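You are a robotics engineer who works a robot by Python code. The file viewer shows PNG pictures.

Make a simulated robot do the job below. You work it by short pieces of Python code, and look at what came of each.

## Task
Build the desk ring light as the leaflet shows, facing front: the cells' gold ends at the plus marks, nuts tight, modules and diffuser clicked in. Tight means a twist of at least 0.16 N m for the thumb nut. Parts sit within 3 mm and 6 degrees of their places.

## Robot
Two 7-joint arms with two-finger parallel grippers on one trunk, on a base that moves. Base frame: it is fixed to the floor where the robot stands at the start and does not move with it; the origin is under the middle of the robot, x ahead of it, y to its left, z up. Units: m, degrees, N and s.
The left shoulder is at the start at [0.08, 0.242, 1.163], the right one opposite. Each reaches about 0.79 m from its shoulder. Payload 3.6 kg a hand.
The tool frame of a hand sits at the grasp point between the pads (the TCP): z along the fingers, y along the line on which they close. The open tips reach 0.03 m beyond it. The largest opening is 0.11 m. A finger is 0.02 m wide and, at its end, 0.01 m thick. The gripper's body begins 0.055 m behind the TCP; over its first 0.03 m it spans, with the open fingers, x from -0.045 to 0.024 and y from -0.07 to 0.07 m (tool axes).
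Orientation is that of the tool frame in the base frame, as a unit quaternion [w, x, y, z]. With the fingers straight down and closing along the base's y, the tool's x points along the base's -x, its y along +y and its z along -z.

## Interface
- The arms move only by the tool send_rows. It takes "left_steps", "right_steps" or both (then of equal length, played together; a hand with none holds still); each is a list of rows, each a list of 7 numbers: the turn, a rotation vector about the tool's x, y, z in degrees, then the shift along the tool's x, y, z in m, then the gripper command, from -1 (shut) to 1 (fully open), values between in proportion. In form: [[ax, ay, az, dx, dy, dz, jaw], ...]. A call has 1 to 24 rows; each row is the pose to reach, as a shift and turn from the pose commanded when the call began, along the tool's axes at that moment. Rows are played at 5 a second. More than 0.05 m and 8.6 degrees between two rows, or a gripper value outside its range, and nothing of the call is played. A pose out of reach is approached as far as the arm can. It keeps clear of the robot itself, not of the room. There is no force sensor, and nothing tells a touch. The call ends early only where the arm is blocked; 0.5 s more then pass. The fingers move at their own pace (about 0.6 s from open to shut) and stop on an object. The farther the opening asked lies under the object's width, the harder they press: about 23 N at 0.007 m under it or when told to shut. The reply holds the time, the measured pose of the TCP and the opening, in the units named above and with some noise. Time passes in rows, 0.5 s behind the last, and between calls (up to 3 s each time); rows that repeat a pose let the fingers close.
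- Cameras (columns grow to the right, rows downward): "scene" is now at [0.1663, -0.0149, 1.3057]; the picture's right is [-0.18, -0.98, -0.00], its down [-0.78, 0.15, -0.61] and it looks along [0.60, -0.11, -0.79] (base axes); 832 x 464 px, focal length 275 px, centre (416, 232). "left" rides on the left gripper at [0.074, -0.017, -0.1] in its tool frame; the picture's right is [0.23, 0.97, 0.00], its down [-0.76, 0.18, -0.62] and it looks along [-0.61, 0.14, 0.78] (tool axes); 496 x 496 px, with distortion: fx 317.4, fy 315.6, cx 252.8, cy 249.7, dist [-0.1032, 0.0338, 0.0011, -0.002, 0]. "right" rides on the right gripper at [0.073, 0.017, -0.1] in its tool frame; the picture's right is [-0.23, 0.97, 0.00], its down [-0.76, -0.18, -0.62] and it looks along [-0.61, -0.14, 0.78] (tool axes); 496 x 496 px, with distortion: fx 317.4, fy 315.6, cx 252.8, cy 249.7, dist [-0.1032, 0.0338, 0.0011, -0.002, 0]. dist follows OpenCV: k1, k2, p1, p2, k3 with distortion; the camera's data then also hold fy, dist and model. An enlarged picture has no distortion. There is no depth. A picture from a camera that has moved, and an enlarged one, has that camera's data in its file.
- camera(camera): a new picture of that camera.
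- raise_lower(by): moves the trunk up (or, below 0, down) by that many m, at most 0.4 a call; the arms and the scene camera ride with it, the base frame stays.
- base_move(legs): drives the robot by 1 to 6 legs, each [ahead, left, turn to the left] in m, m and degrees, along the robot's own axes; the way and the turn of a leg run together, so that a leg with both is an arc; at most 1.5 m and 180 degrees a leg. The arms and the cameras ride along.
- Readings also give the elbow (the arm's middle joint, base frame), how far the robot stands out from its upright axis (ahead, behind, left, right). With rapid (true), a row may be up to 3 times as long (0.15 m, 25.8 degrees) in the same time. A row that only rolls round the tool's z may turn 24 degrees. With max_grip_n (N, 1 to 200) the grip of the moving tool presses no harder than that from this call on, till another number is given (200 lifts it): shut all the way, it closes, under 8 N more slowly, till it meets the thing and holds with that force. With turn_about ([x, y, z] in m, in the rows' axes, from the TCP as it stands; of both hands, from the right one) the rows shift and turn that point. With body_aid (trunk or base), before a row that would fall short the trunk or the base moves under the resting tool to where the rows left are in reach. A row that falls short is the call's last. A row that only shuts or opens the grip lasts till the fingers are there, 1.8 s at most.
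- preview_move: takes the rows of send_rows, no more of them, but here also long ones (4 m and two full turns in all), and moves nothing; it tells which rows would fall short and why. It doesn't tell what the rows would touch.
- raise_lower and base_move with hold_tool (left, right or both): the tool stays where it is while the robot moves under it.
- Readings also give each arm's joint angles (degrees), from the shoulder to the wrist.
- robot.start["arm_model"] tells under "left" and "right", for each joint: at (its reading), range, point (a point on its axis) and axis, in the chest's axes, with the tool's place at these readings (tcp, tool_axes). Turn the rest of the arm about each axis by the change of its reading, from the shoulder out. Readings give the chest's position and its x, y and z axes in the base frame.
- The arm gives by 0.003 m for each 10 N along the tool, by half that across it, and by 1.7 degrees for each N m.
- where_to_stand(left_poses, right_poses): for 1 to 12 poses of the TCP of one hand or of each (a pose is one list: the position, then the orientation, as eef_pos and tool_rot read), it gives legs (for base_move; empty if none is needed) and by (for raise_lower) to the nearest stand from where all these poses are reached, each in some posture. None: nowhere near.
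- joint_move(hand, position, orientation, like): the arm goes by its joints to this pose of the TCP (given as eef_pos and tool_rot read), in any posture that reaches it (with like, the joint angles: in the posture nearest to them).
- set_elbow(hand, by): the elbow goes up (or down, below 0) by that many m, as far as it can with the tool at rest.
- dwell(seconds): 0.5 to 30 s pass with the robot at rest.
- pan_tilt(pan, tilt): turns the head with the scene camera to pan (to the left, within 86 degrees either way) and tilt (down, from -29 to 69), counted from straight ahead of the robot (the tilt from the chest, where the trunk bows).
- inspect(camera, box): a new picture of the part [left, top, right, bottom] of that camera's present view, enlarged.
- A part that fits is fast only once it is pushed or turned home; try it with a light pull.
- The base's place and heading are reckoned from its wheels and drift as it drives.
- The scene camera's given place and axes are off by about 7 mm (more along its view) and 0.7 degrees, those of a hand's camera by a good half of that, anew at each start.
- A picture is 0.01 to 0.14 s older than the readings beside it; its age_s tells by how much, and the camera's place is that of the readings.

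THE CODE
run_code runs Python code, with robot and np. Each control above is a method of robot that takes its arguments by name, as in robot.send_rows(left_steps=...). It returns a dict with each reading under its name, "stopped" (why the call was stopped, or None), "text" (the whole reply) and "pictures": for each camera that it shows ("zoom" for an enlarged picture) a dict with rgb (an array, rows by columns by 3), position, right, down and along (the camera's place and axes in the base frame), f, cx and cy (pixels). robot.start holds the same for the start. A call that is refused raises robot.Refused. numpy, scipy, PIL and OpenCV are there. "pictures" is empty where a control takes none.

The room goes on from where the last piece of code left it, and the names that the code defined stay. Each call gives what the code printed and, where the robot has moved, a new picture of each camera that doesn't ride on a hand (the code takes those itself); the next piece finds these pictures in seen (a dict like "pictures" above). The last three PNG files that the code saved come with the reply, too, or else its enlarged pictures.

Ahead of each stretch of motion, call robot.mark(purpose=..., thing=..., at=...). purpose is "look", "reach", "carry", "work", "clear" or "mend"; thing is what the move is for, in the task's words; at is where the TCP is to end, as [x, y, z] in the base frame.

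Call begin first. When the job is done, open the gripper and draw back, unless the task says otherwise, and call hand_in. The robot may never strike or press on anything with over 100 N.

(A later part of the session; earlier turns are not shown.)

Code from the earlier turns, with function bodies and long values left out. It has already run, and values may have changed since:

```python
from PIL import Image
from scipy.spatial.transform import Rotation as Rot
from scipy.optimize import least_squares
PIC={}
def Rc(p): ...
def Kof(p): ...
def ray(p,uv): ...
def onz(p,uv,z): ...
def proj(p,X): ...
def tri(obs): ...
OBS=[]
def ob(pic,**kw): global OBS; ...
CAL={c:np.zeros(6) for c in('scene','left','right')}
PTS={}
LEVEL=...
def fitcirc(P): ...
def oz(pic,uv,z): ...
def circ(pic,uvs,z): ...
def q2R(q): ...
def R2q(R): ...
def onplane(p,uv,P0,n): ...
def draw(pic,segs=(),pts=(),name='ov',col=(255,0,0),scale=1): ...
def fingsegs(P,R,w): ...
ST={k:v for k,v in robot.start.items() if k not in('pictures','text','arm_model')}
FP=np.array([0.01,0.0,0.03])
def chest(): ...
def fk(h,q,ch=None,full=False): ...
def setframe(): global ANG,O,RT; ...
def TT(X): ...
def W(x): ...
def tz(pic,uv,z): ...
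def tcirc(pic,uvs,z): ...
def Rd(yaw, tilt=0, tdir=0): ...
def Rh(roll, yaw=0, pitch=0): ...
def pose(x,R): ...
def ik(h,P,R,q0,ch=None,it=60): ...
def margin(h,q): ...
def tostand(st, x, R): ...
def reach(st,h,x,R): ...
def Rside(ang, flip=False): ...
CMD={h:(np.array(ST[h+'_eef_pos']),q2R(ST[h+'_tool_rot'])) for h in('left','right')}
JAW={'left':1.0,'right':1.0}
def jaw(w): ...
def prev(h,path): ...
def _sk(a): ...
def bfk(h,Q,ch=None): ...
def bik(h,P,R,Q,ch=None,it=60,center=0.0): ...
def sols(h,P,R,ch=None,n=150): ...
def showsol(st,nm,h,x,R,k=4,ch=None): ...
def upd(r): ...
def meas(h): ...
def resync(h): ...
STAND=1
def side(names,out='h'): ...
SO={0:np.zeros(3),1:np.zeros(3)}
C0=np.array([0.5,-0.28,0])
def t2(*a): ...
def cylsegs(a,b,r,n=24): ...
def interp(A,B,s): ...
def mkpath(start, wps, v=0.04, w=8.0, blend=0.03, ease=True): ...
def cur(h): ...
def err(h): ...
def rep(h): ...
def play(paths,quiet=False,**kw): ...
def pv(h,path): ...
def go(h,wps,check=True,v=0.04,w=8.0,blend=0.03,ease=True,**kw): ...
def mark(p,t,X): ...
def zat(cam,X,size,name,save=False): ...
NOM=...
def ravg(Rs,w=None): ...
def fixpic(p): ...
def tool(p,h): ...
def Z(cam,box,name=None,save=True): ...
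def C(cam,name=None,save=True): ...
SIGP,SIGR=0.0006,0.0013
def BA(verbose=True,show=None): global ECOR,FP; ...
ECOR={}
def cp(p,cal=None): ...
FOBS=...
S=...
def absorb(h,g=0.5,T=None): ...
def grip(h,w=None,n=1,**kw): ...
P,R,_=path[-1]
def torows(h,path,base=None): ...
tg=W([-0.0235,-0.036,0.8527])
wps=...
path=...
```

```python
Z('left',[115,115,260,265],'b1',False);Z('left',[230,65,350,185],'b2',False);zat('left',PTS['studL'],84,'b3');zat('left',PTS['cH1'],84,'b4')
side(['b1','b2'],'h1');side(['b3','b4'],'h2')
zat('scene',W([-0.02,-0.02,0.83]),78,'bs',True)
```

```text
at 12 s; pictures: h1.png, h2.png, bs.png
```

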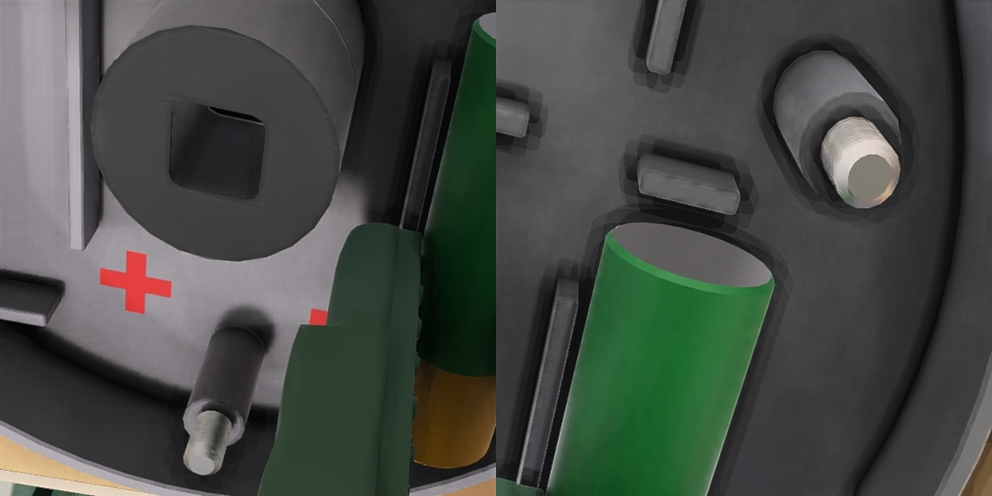

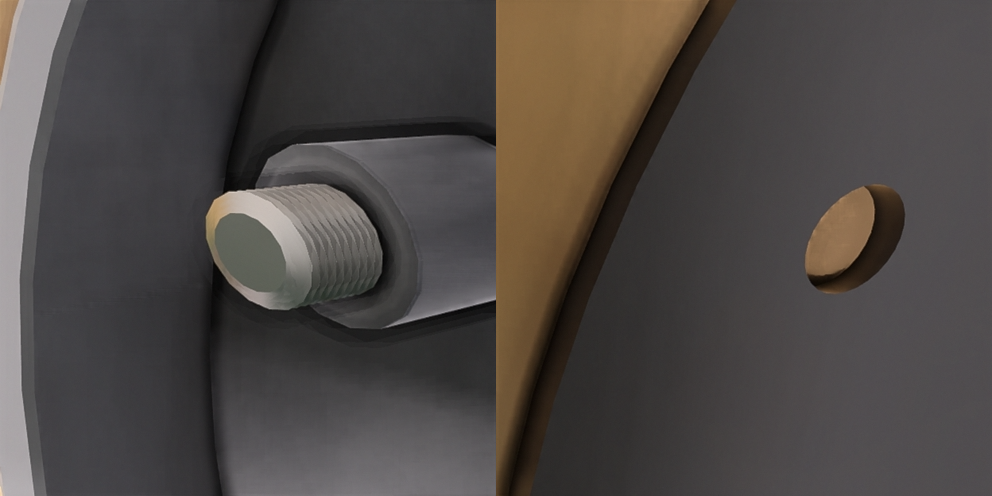

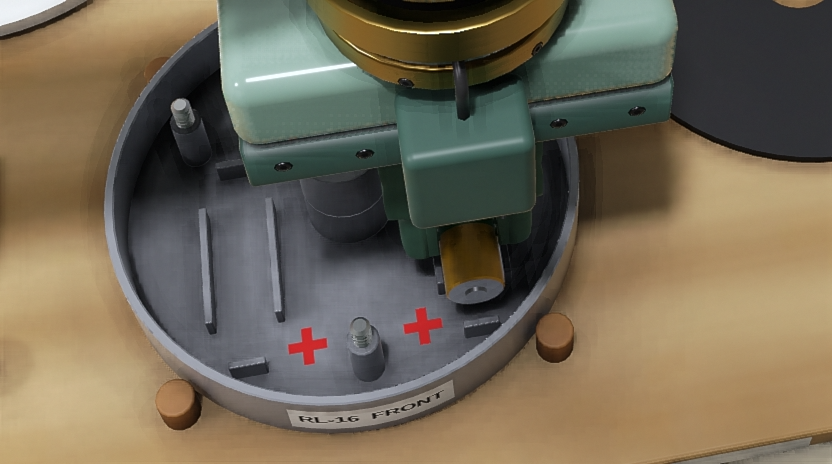

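```python
ob('b1',sq=(217,152),plusL=(135.5,282),studF=(202,466));ob('b2',studR=(868-496,180));ob('b3',studL=(250,252));ob('b4',cH1=(855-496,238.5))
ob('bs',plusL=(307.5,345.5),plusR=(422,325),studF=(360.5,324.5),studL=(180,104),pegFL=(174.5,397),pegFR=(556,330))
ob('R0',pegFL=None)
BA(show=['sq','plusL','studF','studL','studR','cC','w1'])
def toolc(pic):
    p=cp(pic); h=p['cam']; t,Rn=NOM[h]; c=CAL[h]; Rcam=Rc(p)@Rot.from_rotvec(-c[3:]).as_matrix(); R=Rcam@Rn.T
    return p['position']-Rcam@c[:3]-R@t,R
P,R=toolc('b2'); print('tool',TT(P),'cmd',TT(CMD['left'][0]),np.degrees(Rot.from_matrix(R@Rd(180).T).as_rotvec())@RT)
e=onplane(cp('b2'),(690-496,254),P,R[:,1]); print('rear end (in the grip plane)',TT(e),(e-P)@R)
e=onplane(cp('bs'),(475,290),P,R[:,1]); print('front end',TT(e),(e-P)@R)
print('stop',tz('b2',(688-496,192),0.8215),'rib',tz('b2',(567-496,283),0.8215))
S=cylsegs(P+R@[0.0395,0,0.028],P+R@[-0.0245,0,0.028],0.009)
side([draw('b2',S,name=None),draw('bs',S,name=None)])
```

```text
scene [ 5.5 -3.4  3.6] [-0.14  0.77 -0.34] sd [0.9 1.3 1.2] [0.13 0.11 0.1 ]
left [-2.  -2.1 -0.6] [-0.42  0.2   0.26] sd [0.3 0.6 0.9] [0.11 0.1  0.08]
right [-4.9  2.3  2.7] [-0.22  0.14 -0.21] sd [0.5 0.7 0.9] [0.13 0.14 0.09]
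FP [0.0098 0.0006 0.0298] SO {0: array([ 0.0007, -0.0005, -0.0026]), 1: array([0., 0., 0.])} rms 0.61 frms 0.63 bad [('S12', 'wtB', array([-3. , -0.2]))]
pose corr rms 0.17 0.018
[ 0.5467 -0.2838  0.    ] -15.067585797145378
plusL [-0.0458  0.018   0.8153] [0.4 0.4 1.2]
sq [ 0.0001 -0.      0.857 ] [0.4 0.4 1.2]
studF [-0.056  -0.0001  0.8474] [0.4 0.4 1.2]
studL [0.0281 0.0485 0.8473] [0.4 0.4 1.2]
studR [ 0.0279 -0.0484  0.8474] [0.4 0.4 1.2]
w1 [-0.0365  0.1221  0.8201] [0.5 0.5 1.2]
cC [ 0.0627 -0.1688  0.8151] [0.6 0.6 1.2]
tool [-0.024  -0.0354  0.8683] cmd [-0.0232 -0.036   0.8687] [ 0.0559  0.1222 -0.1636]
rear end (in the grip plane) [ 0.0154 -0.0355  0.8386] [ 0.0394 -0.      0.0296]
front end [-0.0462 -0.0353  0.8355] [-0.0222  0.      0.0328]
stop [ 0.017  -0.036   0.8215] rib [ 0.0041 -0.0249  0.8215]
at 12 s; pictures: h.png
```

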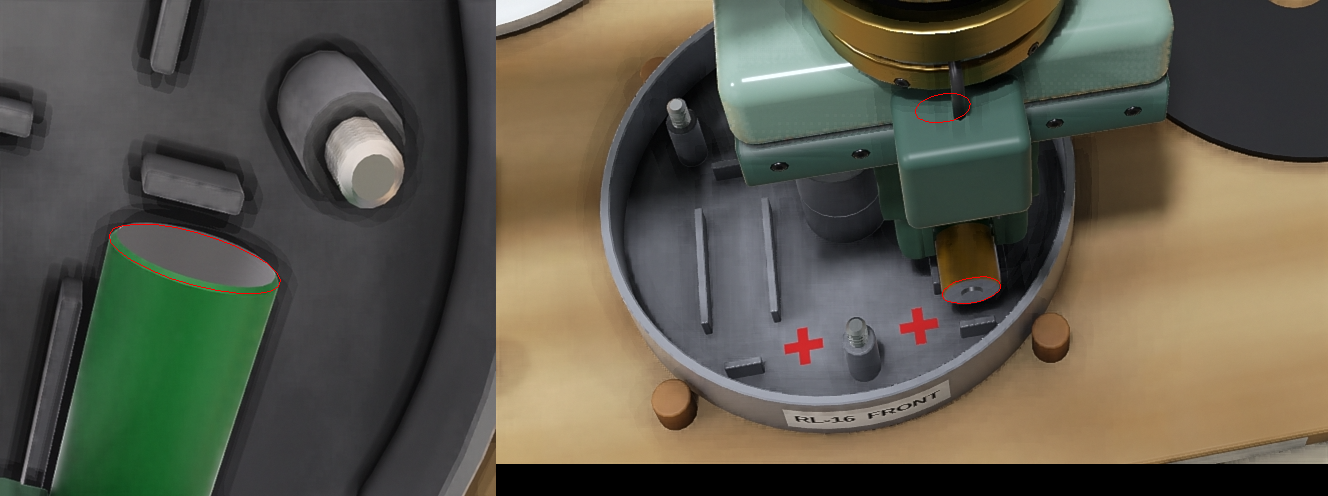

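```python
def rel(h,d,yaw=0):
    P,R=CMD[h]; return P+RT@np.array(d,float),Rot.from_rotvec([0,0,np.radians(yaw)]).as_matrix()@R
P,R=rel('left',[0,-0.0006,-0.0156],0.15)
path=mkpath(cur('left'),[(P,R,-1)],v=0.006)
play({'left':path})
zat('scene',W([-0.02,-0.02,0.83]),78,'c1');Z('left',[200,65,350,215],'c2',False); side(['c2','c1'])
```

```text
left t 13.4 tcp [-0.0243 -0.035   0.8567] err mm [-1.1  1.6  3.6] deg [-0.13  0.1   0.11] open 0.0167 q [  80    7  -90   97 -145  109   56] chest [0.1939, -0.1902, 1.1661]
at 13 s; pictures: scene, h.png
```

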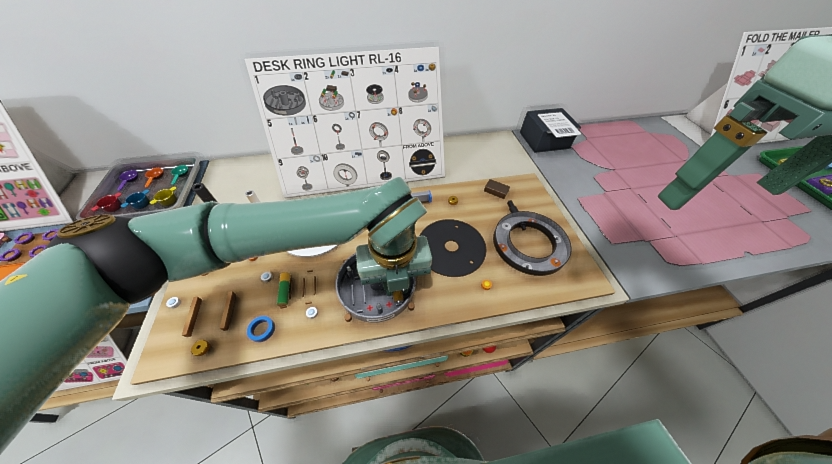

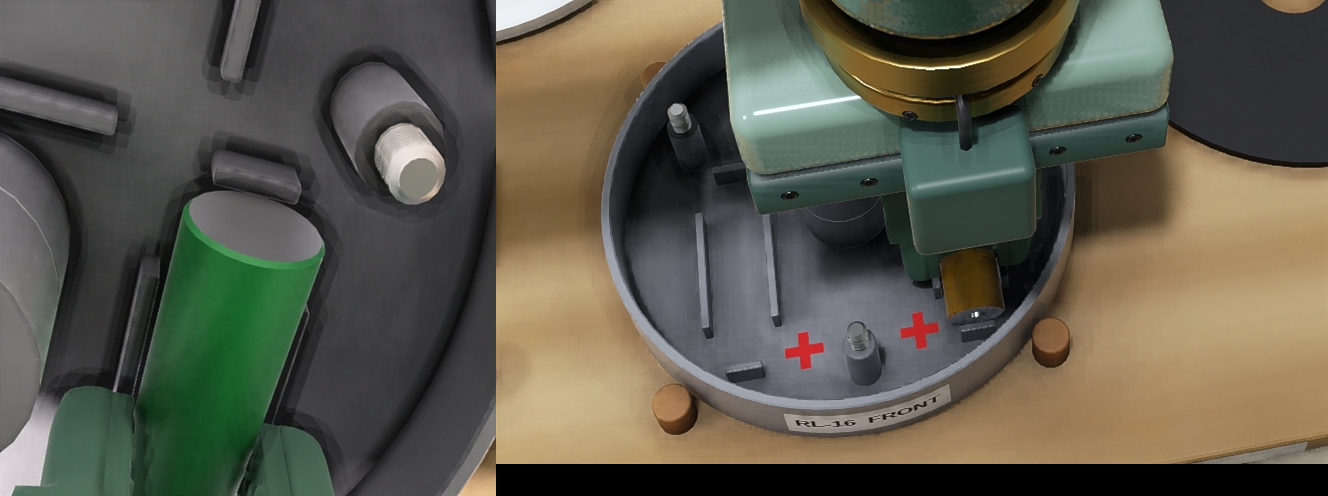

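```python
def loc(pic,obs,prior=True):
    # refine this picture's camera pose from known points; stores the correction for all pictures of that instant
    if isinstance(pic,str): obs={pic:obs}
    p0=PIC[list(obs)[0]]; key=(p0['cam'],p0['R']['t'])
    def res(e):
        ECOR[key]=e; r=[]
        for n,d in obs.items():
            p=cp(n)
            for k,uv in d.items():
                X=PTS[k]; r.extend((proj(p,X)[0]-uv)/np.hypot(1,p['f']*0.00012/np.linalg.norm(X-p['position'])))
        k=1.4 if p0['cam']=='scene' else 1
        return np.r_[r,e[:3]/SIGP/k,e[3:]/SIGR/k]
    s=least_squares(res,np.zeros(6),x_scale=0.001); ECOR[key]=s.x; print('loc',key,(s.x[:3]*1000).round(2),np.degrees(s.x[3:]).round(2),'res',s.fun[:-6].round(1))
loc('c2',dict(studR=(416,179)));loc('c1',dict(plusL=(804-496,350),plusR=(919-496,330),studF=(856-496,330),studL=(677-496,110)))
P,R=toolc('c2'); print(TT(P))
print('rear',TT(onplane(cp('c2'),(254.5,229),P,R[:,1])),'front',TT(onplane(cp('c1'),(975-496,315),P,R[:,1])))
def box(c,s,R=None):
    R=RT if R is None else R; c=np.array(c); s=np.array(s)/2; S=[]
    for z in(-1,1): S.append(c+(np.array([[-1,-1,z],[1,-1,z],[1,1,z],[-1,1,z],[-1,-1,z]])*s)@R.T)
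    for a,b in((1,1),(1,-1),(-1,1),(-1,-1)): S.append(c+(np.array([[a,b,-1],[a,b,1]])*s)@R.T)
    return S
S=box(W([0.0175,-0.036,0.8183]),[0.002,0.0105,0.006])+box(W([-0.0510,-0.036,0.8183]),[0.002,0.0105,0.006])+box(W([-0.0510,0.036,0.8183]),[0.002,0.0105,0.006])
zat('scene',W([-0.04,-0.03,0.825]),36,'c3'); zat('left',W([0.016,-0.036,0.825]),70,'c4')
side([draw('c4',S,name=None),draw('c3',S,name=None)]); side(['c4','c3'],'h2')
```

```text
loc ('left', 13.4) [-0.   -0.35 -0.15] [ 0.01  0.   -0.  ] res [-0.  -0.1]
loc ('scene', 13.4) [ 0.12 -0.04 -0.06] [-0.01  0.01 -0.02] res [-0.1  0.1  0.4  0.4  0.  -0.7 -0.3  0.1]
[-0.0238 -0.0358  0.8562]
rear [ 0.0148 -0.0357  0.8331] front [-0.0466 -0.0359  0.8212]
at 13 s; pictures: h.png, h2.png
```

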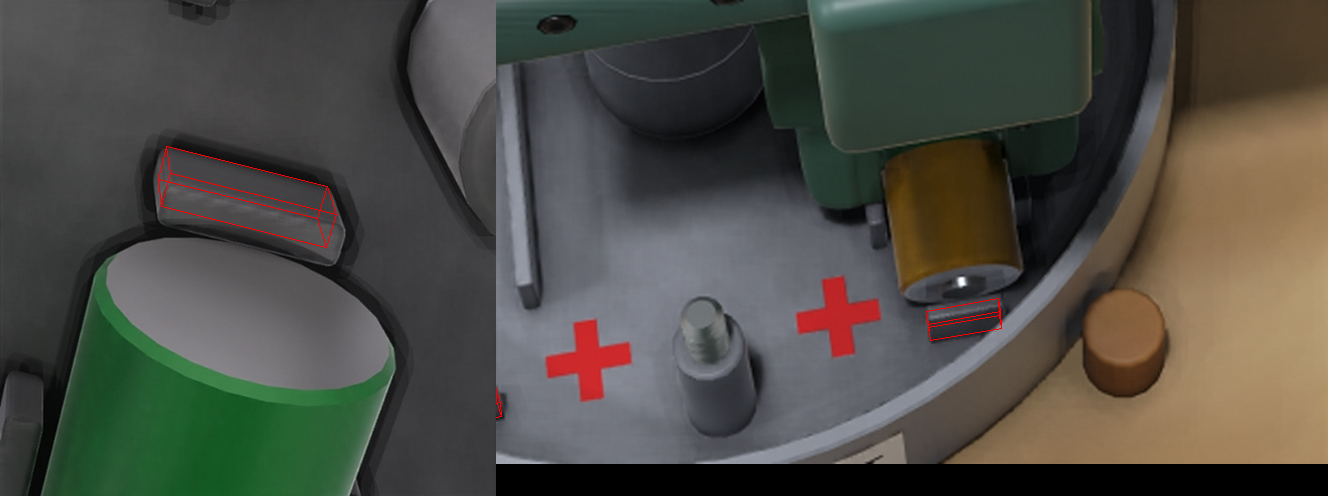

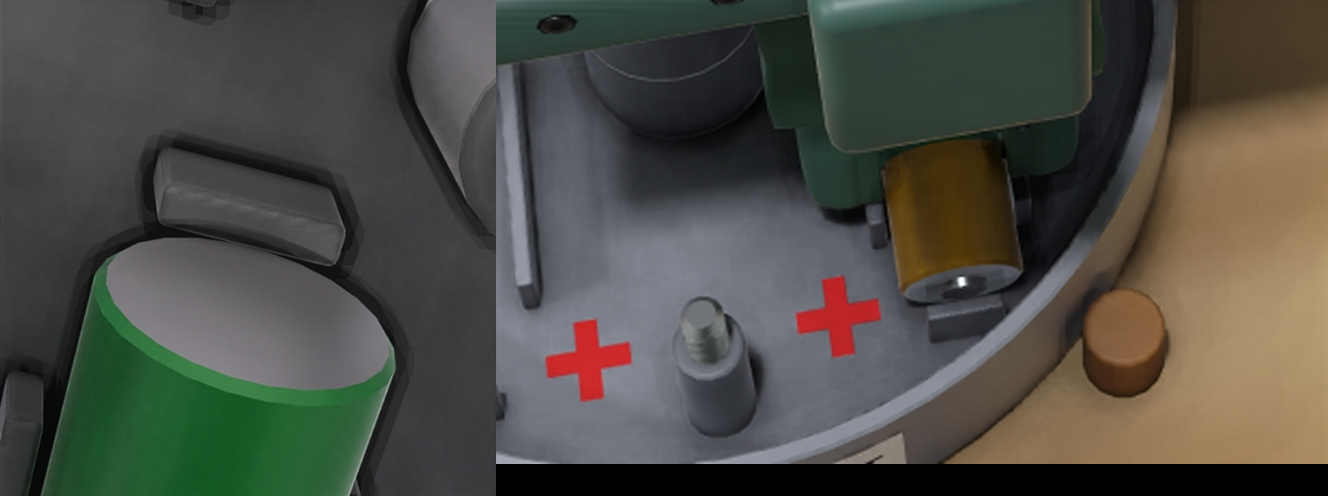

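```python
mark('mend','cell',rel('left',[-0.0012,0,0])[0])
A=rel('left',[0,0,0.0038]);B=rel('left',[-0.0013,0,0.0042]);Cc=rel('left',[-0.0013,0,0.002]);D=rel('left',[-0.0013,0,0.0])
play({'left':[(*A,-1),(*B,-1),(*B,-1),(*Cc,-1),(*D,-1)]})
zat('scene',W([-0.04,-0.03,0.825]),36,'c5'); zat('left',W([0.016,-0.036,0.825]),120,'c6'); side(['c6','c5'],'h2')
```

```text
left t 14.6 tcp [-0.0249 -0.0369  0.8545] err mm [-0.3 -0.3  1.4] deg [-0.03  0.23  0.11] open 0.0167 q [  80    7  -90   97 -145  109   55] chest [0.1943, -0.1904, 1.1661]
at 15 s; pictures: scene, h2.png
```

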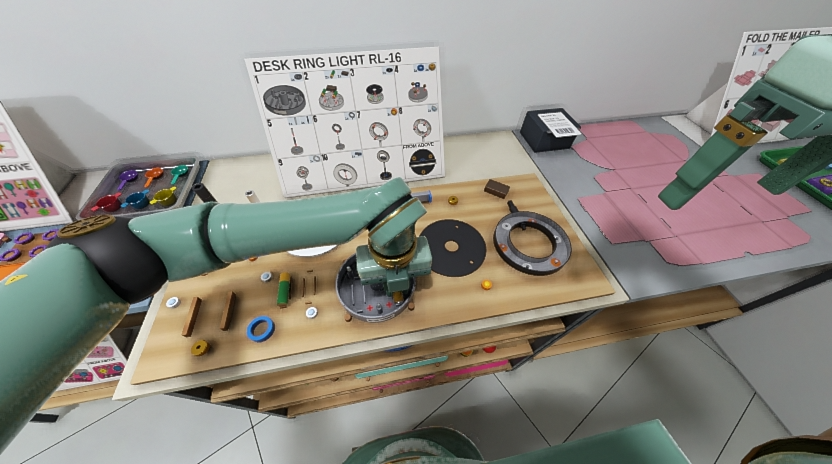

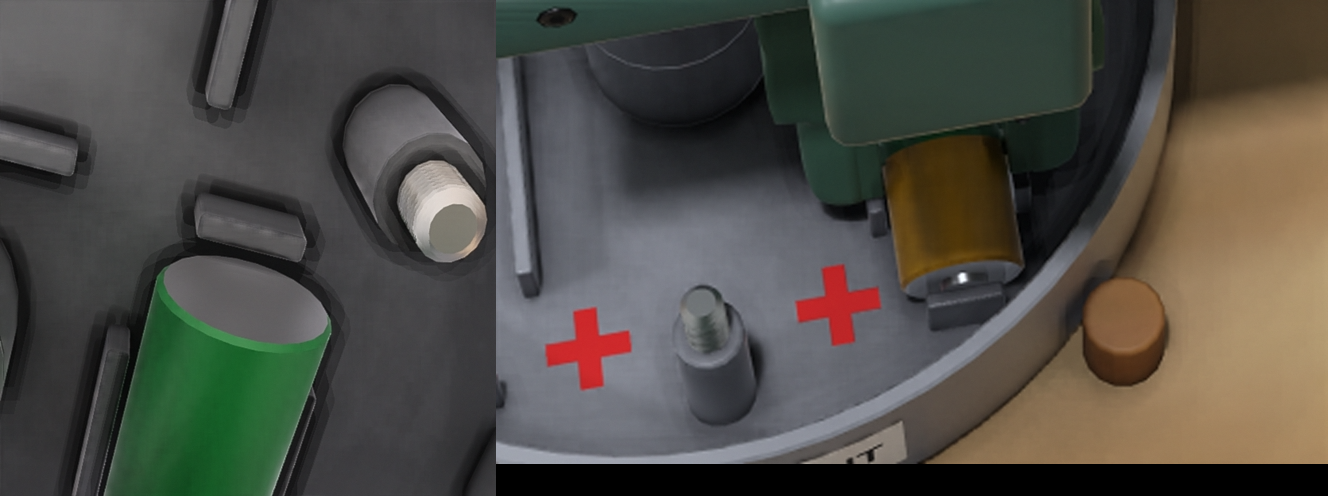

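```python
mark('clear','cell',rel('left',[0,0,0.06])[0])
A=rel('left',[0,0,0.001])
play({'left':[(*A,jaw(0.0225))]*2})
zat('scene',W([-0.04,-0.03,0.825]),36,'c5'); zat('left',W([0.016,-0.036,0.825]),120,'c6'); side(['c6','c5'],'h2')
```

```text
left t 15.2 tcp [-0.0249 -0.0356  0.8537] err mm [-0.3  0.9 -0.4] deg [-0.02  0.11  0.11] open 0.0238 q [  80    7  -90   98 -145  109   56] chest [0.1943, -0.1896, 1.1659]
at 15 s; pictures: scene, h2.png
```

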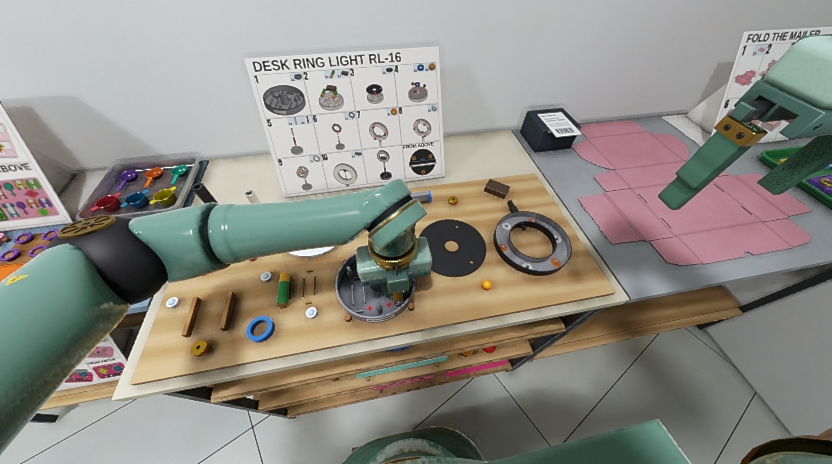

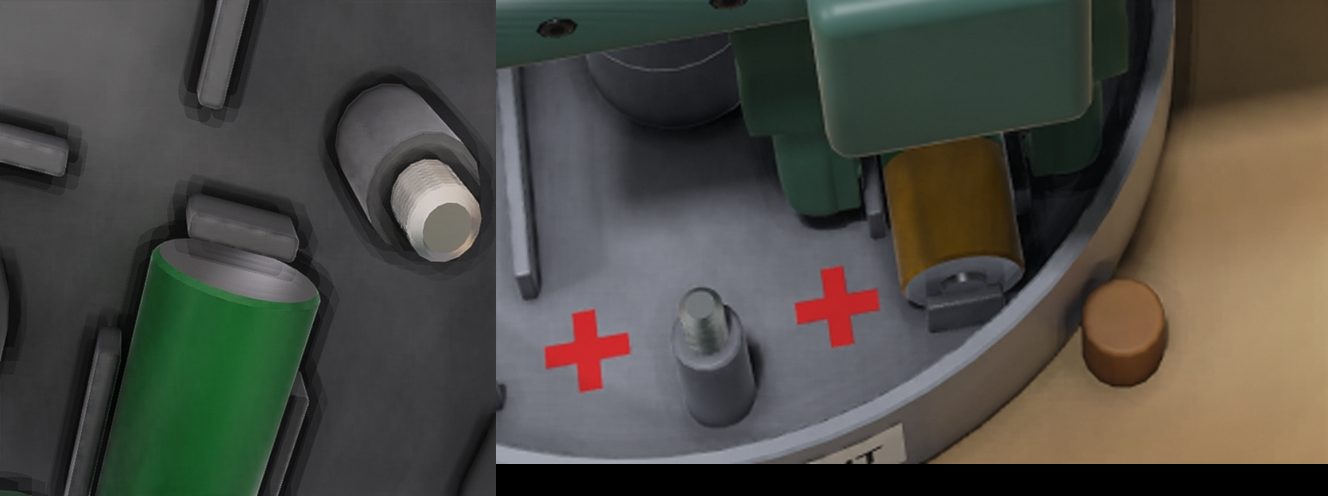

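```python
def setcmd_bias(h,d): CMD[h]=(CMD[h][0]+RT@np.array(d,float),CMD[h][1])
setcmd_bias('left',[-0.0004,0.0004,-0.0002])
tg=W([0.0275,0.1745,0.8492]); P0=CMD['left'][0]
mark('reach','cell',tg)
path=mkpath(cur('left'),[(P0+[0,0,0.045],Rd(180),JAW['left'],0.025),(W([-0.01,0.03,0.915]),Rd(180),jaw(0.03)),(W([0.0275,0.1745,0.91]),Rd(180),jaw(0.03)),(tg,Rd(180),jaw(0.03),0.02)],blend=0.025)
print(len(path),pv('left',path)); P,R,j=path[-1]
play({'left':path+[(P,R,j),(P,R,-1.0)]})
Z('left',[170,110,350,290],'g1',False); zat('scene',W([0,0.06,0.82]),110,'g1s'); side(['g1','g1s'])
```

```text
11 every row is in reach
left t 19.1 tcp [0.0264 0.1752 0.8504] err mm [-1.1  0.7  1.2] deg [-0.11 -0.02  0.14] open 0.0167 q [  80   42  -89  109 -138  100   37] chest [0.1943, -0.1894, 1.166]
at 19 s; pictures: scene, h.png
```

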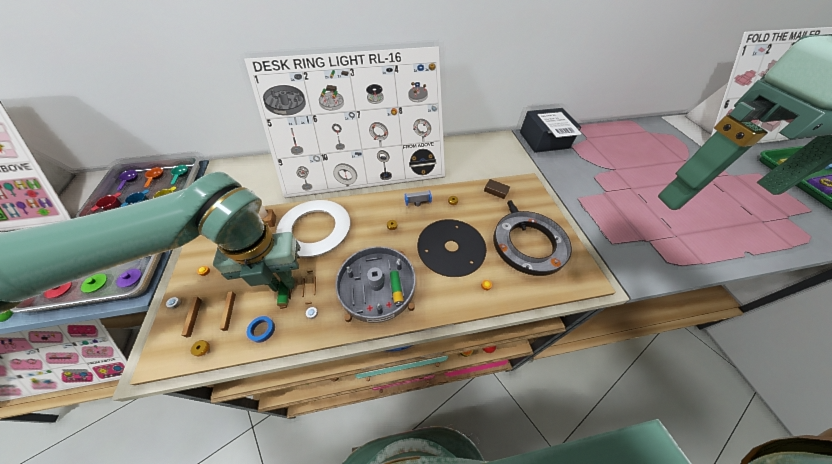

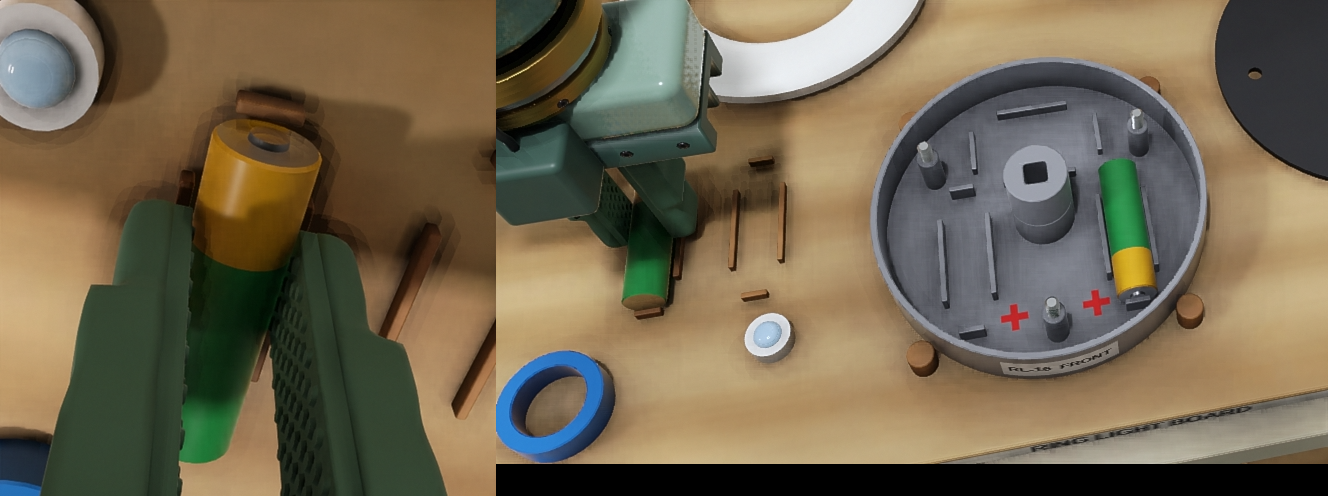

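```python
P,R=toolc('g1'); e=onplane(cp('g1'),(265,143),P,R[:,1]); print('gold end in tool',(e-P)@R)
tg=W([-0.0248,0.036,0.8527]); P0=CMD['left'][0]
wps=[(P0+[0,0,0.022],Rd(178),-1,0.03),(W([0.02,0.14,0.92]),Rd(125),-1),(W([-0.015,0.055,0.92]),Rd(40),-1),(tg+[0,0,0.045],Rd(0),-1),(tg+[0,0,0.016],Rd(0),-1,0.022)]
path=mkpath(cur('left'),wps,w=8.5,ease=False,blend=0.015); print(len(path),pv('left',path))
mark('carry','cell',tg)
play({'left':path})
C('left','l3',False); Z('left',[170,110,350,290],'g1',False); side(['l3','g1'])
```

```text
gold end in tool [0.0227 0.     0.0321]
23 every row is in reach
left t 24.2 tcp [-0.0255  0.0357  0.8693] err mm [-0.7 -0.3  0.6] deg [0.07 0.36 0.14] open 0.0167 q [ 101   17 -111  110 -119   83 -111] chest [0.1946, -0.1905, 1.166]
at 24 s; pictures: scene, h.png
```

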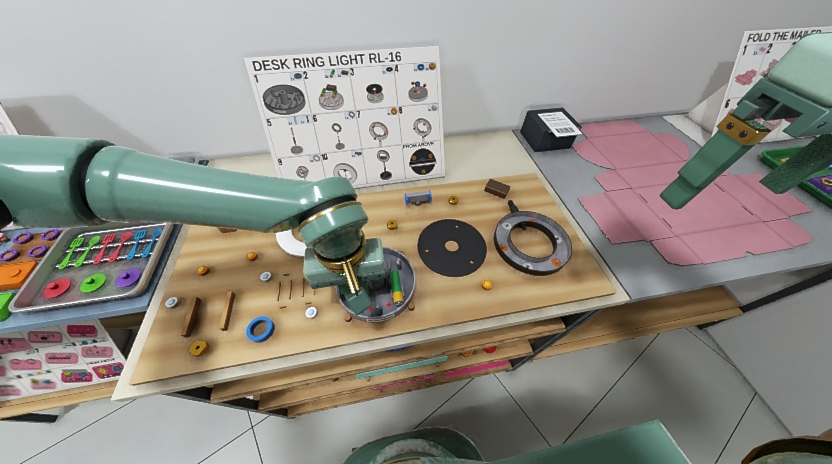

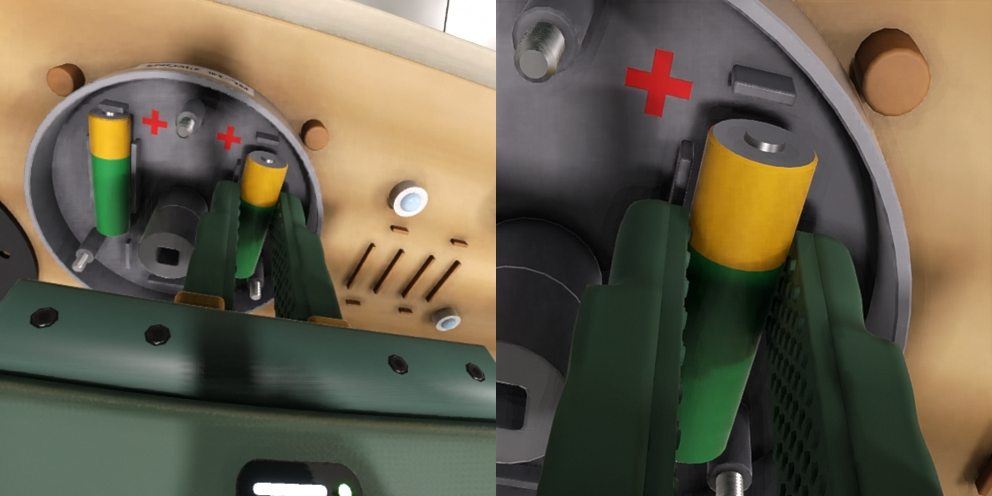

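```python
zat('left',PTS['studR'],84,'b3'); zat('left',PTS['plusR'],84,'b4'); side(['b3','b4'])
PIC['d1']=PIC['g1']; PIC['d2']=PIC.pop('b3') if False else None
```

```text
at 24 s; pictures: h.png
```

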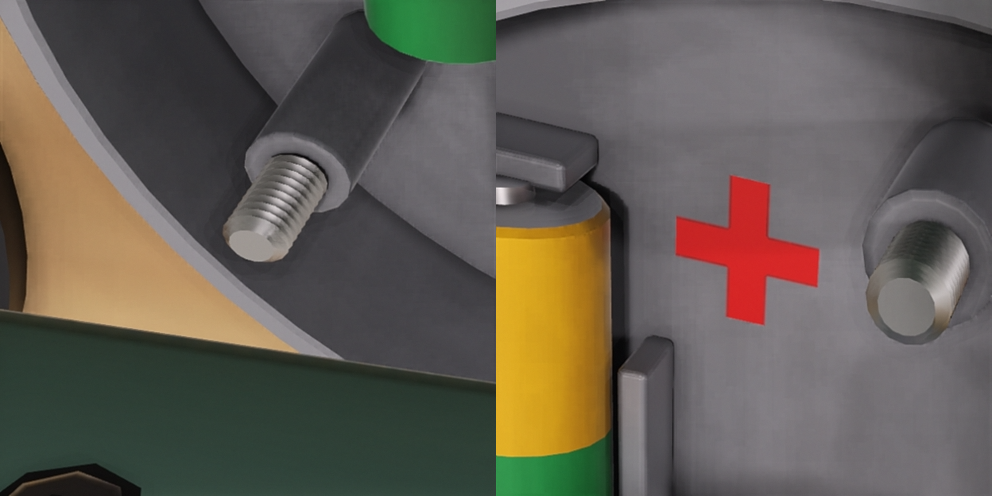

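```python
del PIC['d2']
OBS=[o for o in OBS if o[0] not in('b3','b4')]
def ob(pic,**kw):
    global OBS
    if '@' not in pic and not any(o[0]==pic for o in OBS):
        u=f"{pic}@{PIC[pic]['R']['t']}"; PIC[u]=PIC[pic]; pic=u
    for k,v in kw.items():
        OBS=[o for o in OBS if not(o[0]==pic and o[1]==k)]
        if v is not None: OBS.append((pic,k,np.array(v,float)))
# freeze the names in use
for o in OBS+FOBS:
    u=f"{o[0]}@{PIC[o[0]]['R']['t']}" if '@' not in o[0] else o[0]; PIC[u]=PIC[o[0]]
OBS=[(o[0] if '@' in o[0] else f"{o[0]}@{PIC[o[0]]['R']['t']}",)+o[1:] for o in OBS]
FOBS=[(o[0] if '@' in o[0] else f"{o[0]}@{PIC[o[0]]['R']['t']}",)+o[1:] for o in FOBS]
ob('b3',studR=(251.5,245.5));ob('b4',plusR=(748-496,250),studF=(906-496,307));ob('g1',plusL=(658.5-496,82.5),studF=(534-496,64),pegFL=(896-496,79))
BA(show=['sq','plusL','studF'])
P,R=toolc('g1'); print('tool',TT(P),'cmd',TT(CMD['left'][0]),np.degrees(Rot.from_matrix(R@Rd(0).T).as_rotvec())@RT)
def intool(pic,uv,z):
    P,R=toolc(pic); e=onplane(cp(pic),uv,P+R[:,2]*z,R[:,2]); return (e-P)@R
for z in(0.027,0.028,0.029): print(intool('g1',(266,143),z))
S=cylsegs(P+R@[0.0245,0,0.028],P+R@[-0.0395,0,0.028],0.009)+box(W([-0.0510,0.036,0.8188]),[0.0024,0.0108,0.007])
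draw('g1',S,name='h',scale=2)
```

```text
scene [ 5.4 -3.3  3.6] [-0.14  0.79 -0.37] sd [0.9 1.3 1.2] [0.13 0.11 0.1 ]
left [-2.  -2.  -0.5] [-0.4   0.2   0.26] sd [0.3 0.6 0.9] [0.11 0.1  0.08]
right [-4.8  2.3  2.7] [-0.22  0.14 -0.22] sd [0.4 0.7 0.9] [0.13 0.14 0.09]
FP [0.0098 0.0006 0.0298] SO {0: array([ 0.0006, -0.0005, -0.0025]), 1: array([0., 0., 0.])} rms 0.61 frms 0.63 bad [('S12@2.3', 'wtB', array([-3. , -0.2]))]
pose corr rms 0.18 0.021
[ 0.5467 -0.2839  0.    ] -15.04852441311075
plusL [-0.0459  0.018   0.8151] [0.4 0.4 1.2]
sq [ 0.     -0.      0.8569] [0.4 0.4 1.1]
studF [-0.0559 -0.0001  0.8473] [0.4 0.4 1.1]
tool [-0.0251  0.0355  0.8694] cmd [-0.0248  0.0361  0.8687] [0.1118 0.3374 0.0959]
[ 0.0248 -0.0006  0.027 ]
[ 0.0244 -0.0004  0.028 ]
[ 0.024  -0.0003  0.029 ]
at 24 s; pictures: h.png
```

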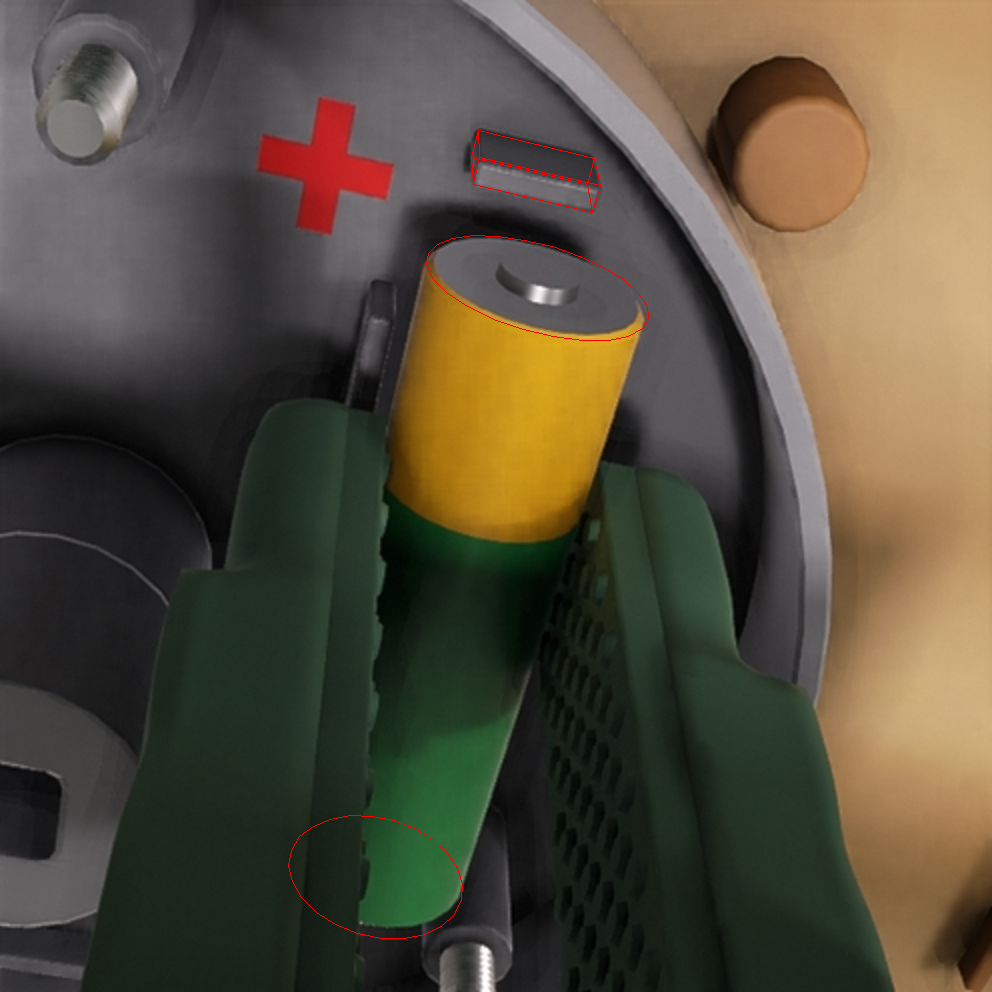

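```python
A=rel('left',[0.0012,0.0006,-0.006]);B=rel('left',[0.0012,0.0006,-0.0165])
path=mkpath(cur('left'),[(*A,-1),(*B,-1)],v=0.005,blend=0.002,ease=False)
play({'left':path})
mark('clear','cell',rel('left',[0,0,0.06])[0])
play({'left':[(*B,jaw(0.0225))]})
Z('left',[170,110,350,290],'g1',False); zat('scene',W([-0.02,0.02,0.825]),78,'c5'); side(['g1','c5'])
```

```text
left t 25.2 tcp [-0.0231  0.0367  0.8543] err mm [0.5 0.  2.1] deg [0.1  0.13 0.36] open 0.0167 q [ 100   17 -112  108 -121   82 -110] chest [0.1943, -0.1904, 1.1662]
left t 25.9 tcp [-0.0231  0.0351  0.8522] err mm [ 0.5 -1.6  0. ] deg [0.1  0.13 0.36] open 0.0239 q [  99   17 -112  108 -121   82 -110] chest [0.1947, -0.1905, 1.1659]
at 26 s; pictures: scene, h.png
```

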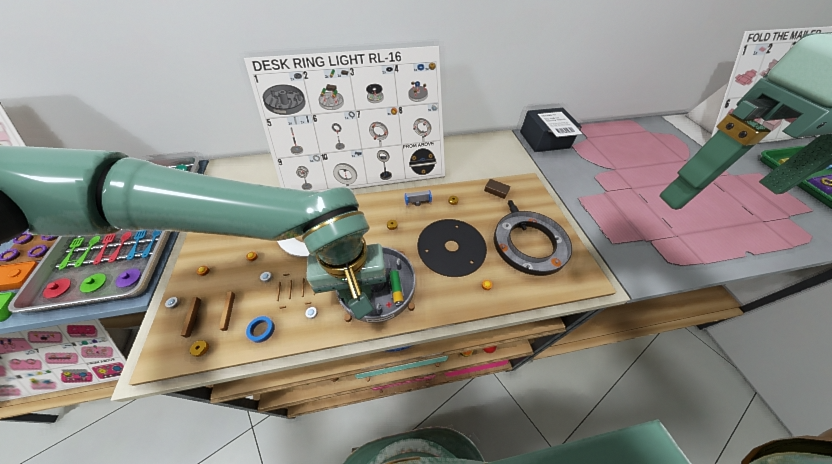

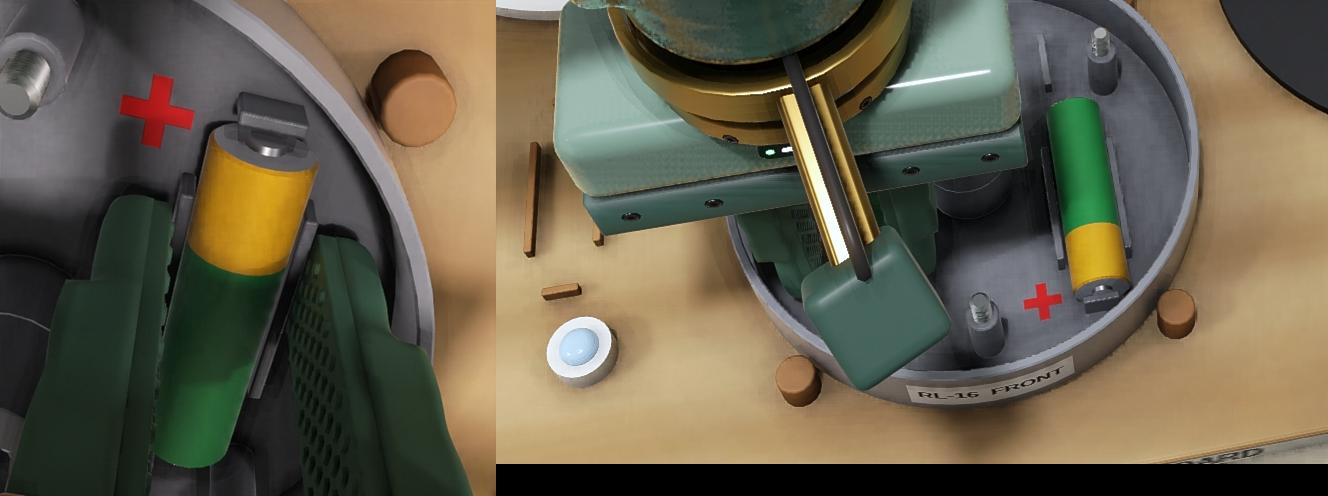

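```python
P0=CMD['left'][0]
wait=W([-0.0516,0.2067,0.93]); mark('clear','cell',wait)
go('left',[(P0+[0,0,0.05],Rd(0),JAW['left'],0.025),(W([-0.035,0.11,0.93]),Rd(0),jaw(0.04)),(wait,Rd(0),jaw(0.06))],blend=0.025)
wt=W([0.2075,-0.3275,0.935])
s=sols('right',wt,Rd(-41))
for q,m,e in s: print(q.round(),round(m),TT(e))
q0=np.array(ST['right_joint angles']); q1=s[0][0]
p,r,ax,pt=bfk('right',q0+np.linspace(0,1,9)[:,None]*(q1-q0))
print(np.c_[TT(p),TT(pt[:,3]),r[:,2,2]])
zat('scene',W([0,0,0.825]),84,'c5',True)
```

```text
left t 27.9 tcp [-0.0527  0.2061  0.9317] err mm [-1.1 -0.6  1.7] deg [0.  0.  0.1] open 0.0595 q [ 116   52 -117  132 -118   86 -126] chest [0.1947, -0.1904, 1.166]
[  91.   34.  -80.   54.  117. -110.   96.] 47 [-0.0738 -0.3954  1.1276]
[ 104.   34. -108.   54. -106.   95. -149.] 23 [-0.0704 -0.3929  1.1736]
[ 73.  -5.  32.  54.  91. 143. 141.] 18 [-0.0541 -0.2308  1.0474]
[  74.   -5.   32.   54.   23. -143.   73.] 18 [-0.054  -0.2302  1.0479]
[107. -15. 116.  54. -84. -90.  32.] 8 [-0.0378 -0.1876  1.1887]
[ 93. -17.  83.  54.  63. 110. 149.] 6 [-0.0405 -0.178   1.1289]
[[-0.1182 -0.3625  1.1445 -0.389  -0.4352  1.4064 -0.9999]
 [-0.0873 -0.4199  1.146  -0.4003 -0.4901  1.3473 -0.9806]
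 [-0.0583 -0.4693  1.1202 -0.3905 -0.5296  1.2807 -0.9437]
 [-0.0232 -0.4973  1.073  -0.3594 -0.5513  1.2156 -0.9124]
 [ 0.0203 -0.497   1.0173 -0.3102 -0.5541  1.1605 -0.8992]
 [ 0.0692 -0.4704  0.967  -0.249  -0.5381  1.122  -0.9086]
 [ 0.1184 -0.4261  0.9325 -0.1836 -0.5046  1.1039 -0.939 ]
 [ 0.1648 -0.3756  0.9204 -0.1226 -0.4559  1.1067 -0.9783]
 [ 0.2075 -0.3275  0.935  -0.0738 -0.3954  1.1276 -0.9999]]
at 28 s; pictures: scene, c5.png
```

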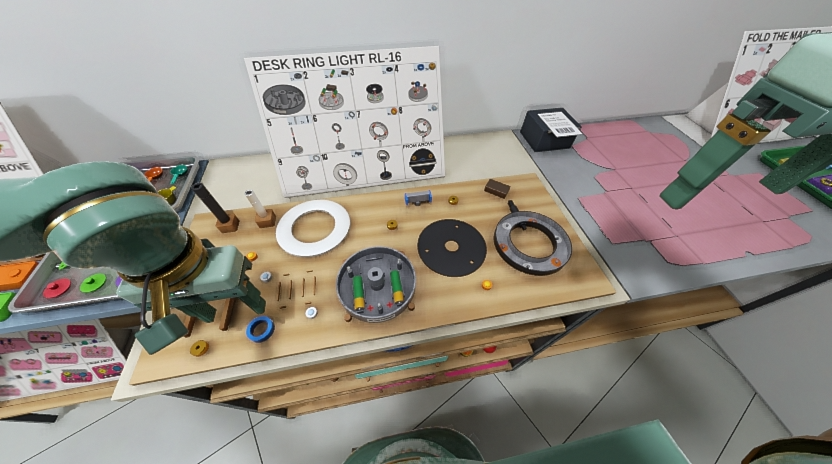

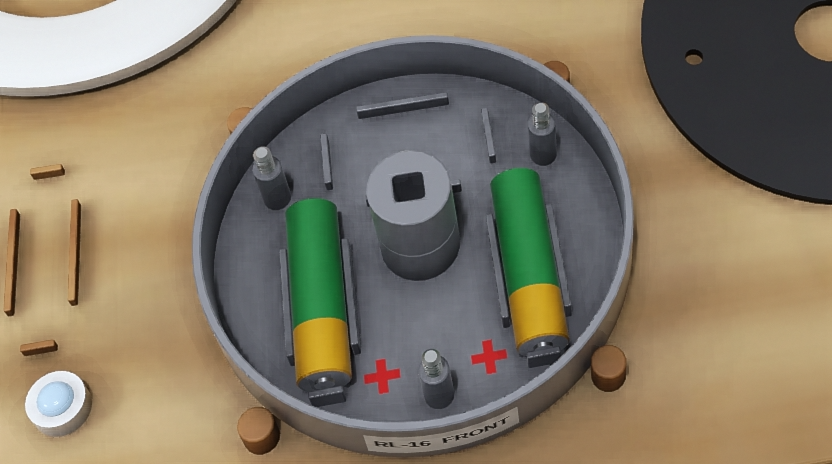

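```python
def jm(h,P,R,like):
    r=robot.joint_move(hand=h,position=[float(v) for v in P],orientation=[float(v) for v in R2q(R)],like=[float(v) for v in like]); upd(r)
    CMD[h]=(np.array(P),R); 
    extra=[l for l in r['text'].split('\n') if not any(l.startswith(k_) for k_ in ST)]
    print(r['stopped'],extra); rep(h)
    if r['stopped']: resync(h)
mark('reach','weight',W([0.2075,-0.3275,0.853]))
jm('right',wt,Rd(-41),q1)
C('right','r2',False); zat('right',W([0.2075,-0.3275,0.828]),150,'wz'); side(['r2','wz'])
```

```text
None []
right t 31.9 tcp [ 0.2077 -0.3277  0.9337] err mm [ 0.2 -0.2 -1.3] deg [-0.03  0.36 -0.16] open 0.1098 q [  90   34  -77   54  116 -112   96] chest [0.1951, -0.1894, 1.1668]
at 32 s; pictures: scene, h.png
```

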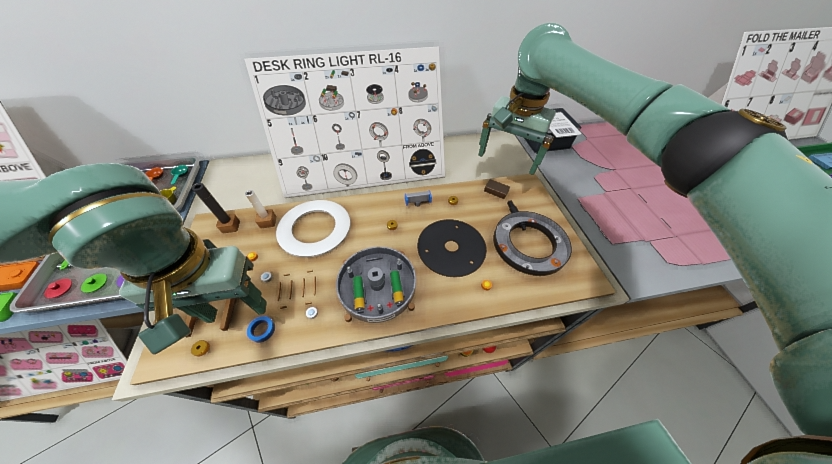

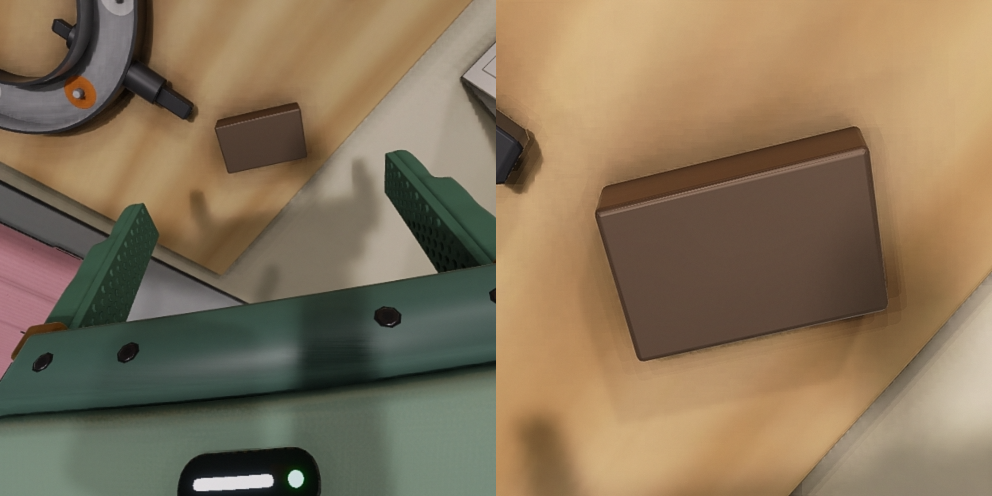

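```python
ob('wz',wtA=(869.5-496,150),wtB=(595.5-496,211),wtC=(639.5-496,361.5),wtD=(888.5-496,309.5))
Z('right',[40,0,205,165],'rz1',False); zat('scene',W([0.2,-0.33,0.82]),50,'ws'); side(['rz1','ws'])
```

```text
at 32 s; pictures: h.png
```

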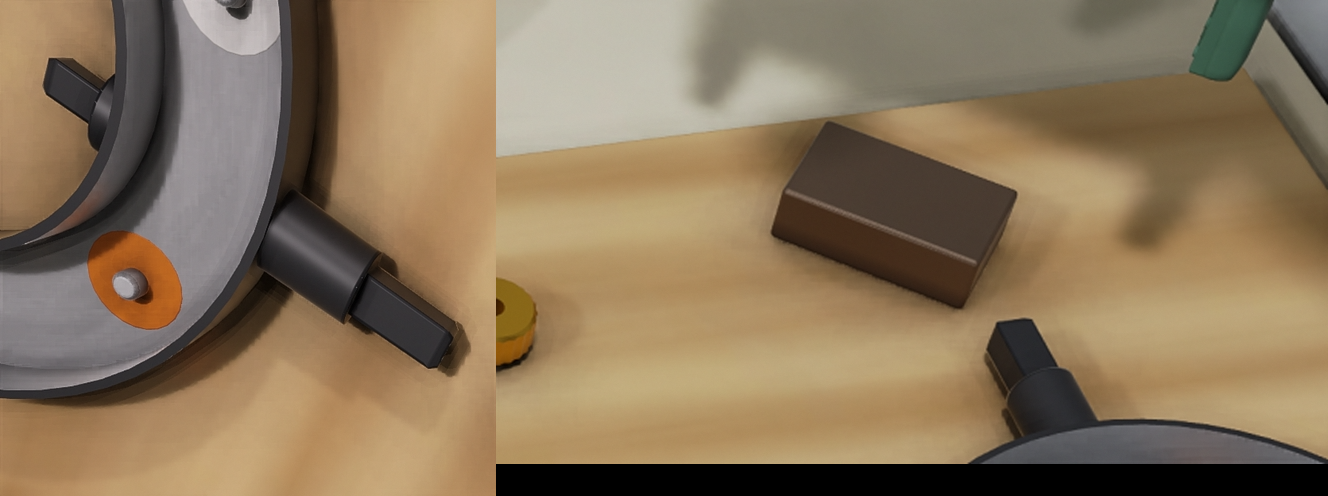

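```python
OBS=[o for o in OBS if not(o[1].startswith('wt') and not o[0].startswith('wz'))]
ob('ws',wtA=(782-496,189),wtB=(977-496,264),wtC=(1018-496,192),wtD=(828-496,121.5)); ob('rz1',rp6=(125,286))
BA(show=['wtA','wtB','wtC','wtD','rp6','sq'])
A,B,Cc,D=[TT(PTS['wt'+k]) for k in 'ABCD']; wc=(A+B+Cc+D)/4; d=(A-B+D-Cc)/2; wyaw=np.degrees(np.arctan2(-d[0],d[1])); print(wc,np.linalg.norm(d),np.linalg.norm((Cc-B+D-A)/2),wyaw)
P,R=toolc('wz'); print(TT(P),TT(CMD['right'][0]),np.degrees(Rot.from_matrix(R@CMD['right'][1].T).as_rotvec())@RT)
print(t2('ws',(961-496,308),'wz',(602-496,187)))
```

```text
scene [ 5.5 -3.   3.4] [-0.1   0.79 -0.36] sd [0.9 1.3 1.1] [0.12 0.1  0.09]
left [-2.  -2.1 -0.6] [-0.41  0.2   0.26] sd [0.3 0.6 0.9] [0.11 0.1  0.08]
right [-4.7  2.2  2.5] [-0.24  0.08 -0.22] sd [0.4 0.7 0.9] [0.12 0.12 0.09]
FP [0.0099 0.0006 0.0298] SO {0: array([ 0.0005, -0.0004, -0.0024]), 1: array([0., 0., 0.])} rms 0.56 frms 0.63 bad []
pose corr rms 0.16 0.019
[ 0.5467 -0.2839  0.    ] -15.048663762800688
sq [ 0.     -0.      0.8568] [0.4 0.3 1.1]
rp6 [ 0.0939 -0.3723  0.8201] [0.7 0.7 1.3]
wtA [ 0.2147 -0.2958  0.8292] [0.8 0.7 2. ]
wtB [ 0.1779 -0.3369  0.8293] [0.7 0.9 2. ]
wtC [ 0.2026 -0.3589  0.8292] [0.7 1.  2. ]
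wtD [ 0.239  -0.3176  0.8292] [0.9 0.9 2. ]
[ 0.2086 -0.3273  0.8292] 0.05516122834533834 0.03289327244604753 -41.63685186357292
[ 0.2072 -0.327   0.934 ] [ 0.2075 -0.3275  0.935 ] [-0.0317  0.2999 -0.1446]
(array([ 0.1775, -0.3369,  0.8133]), [0.0, 0.0])
at 32 s; pictures: none, as the robot has not moved
```

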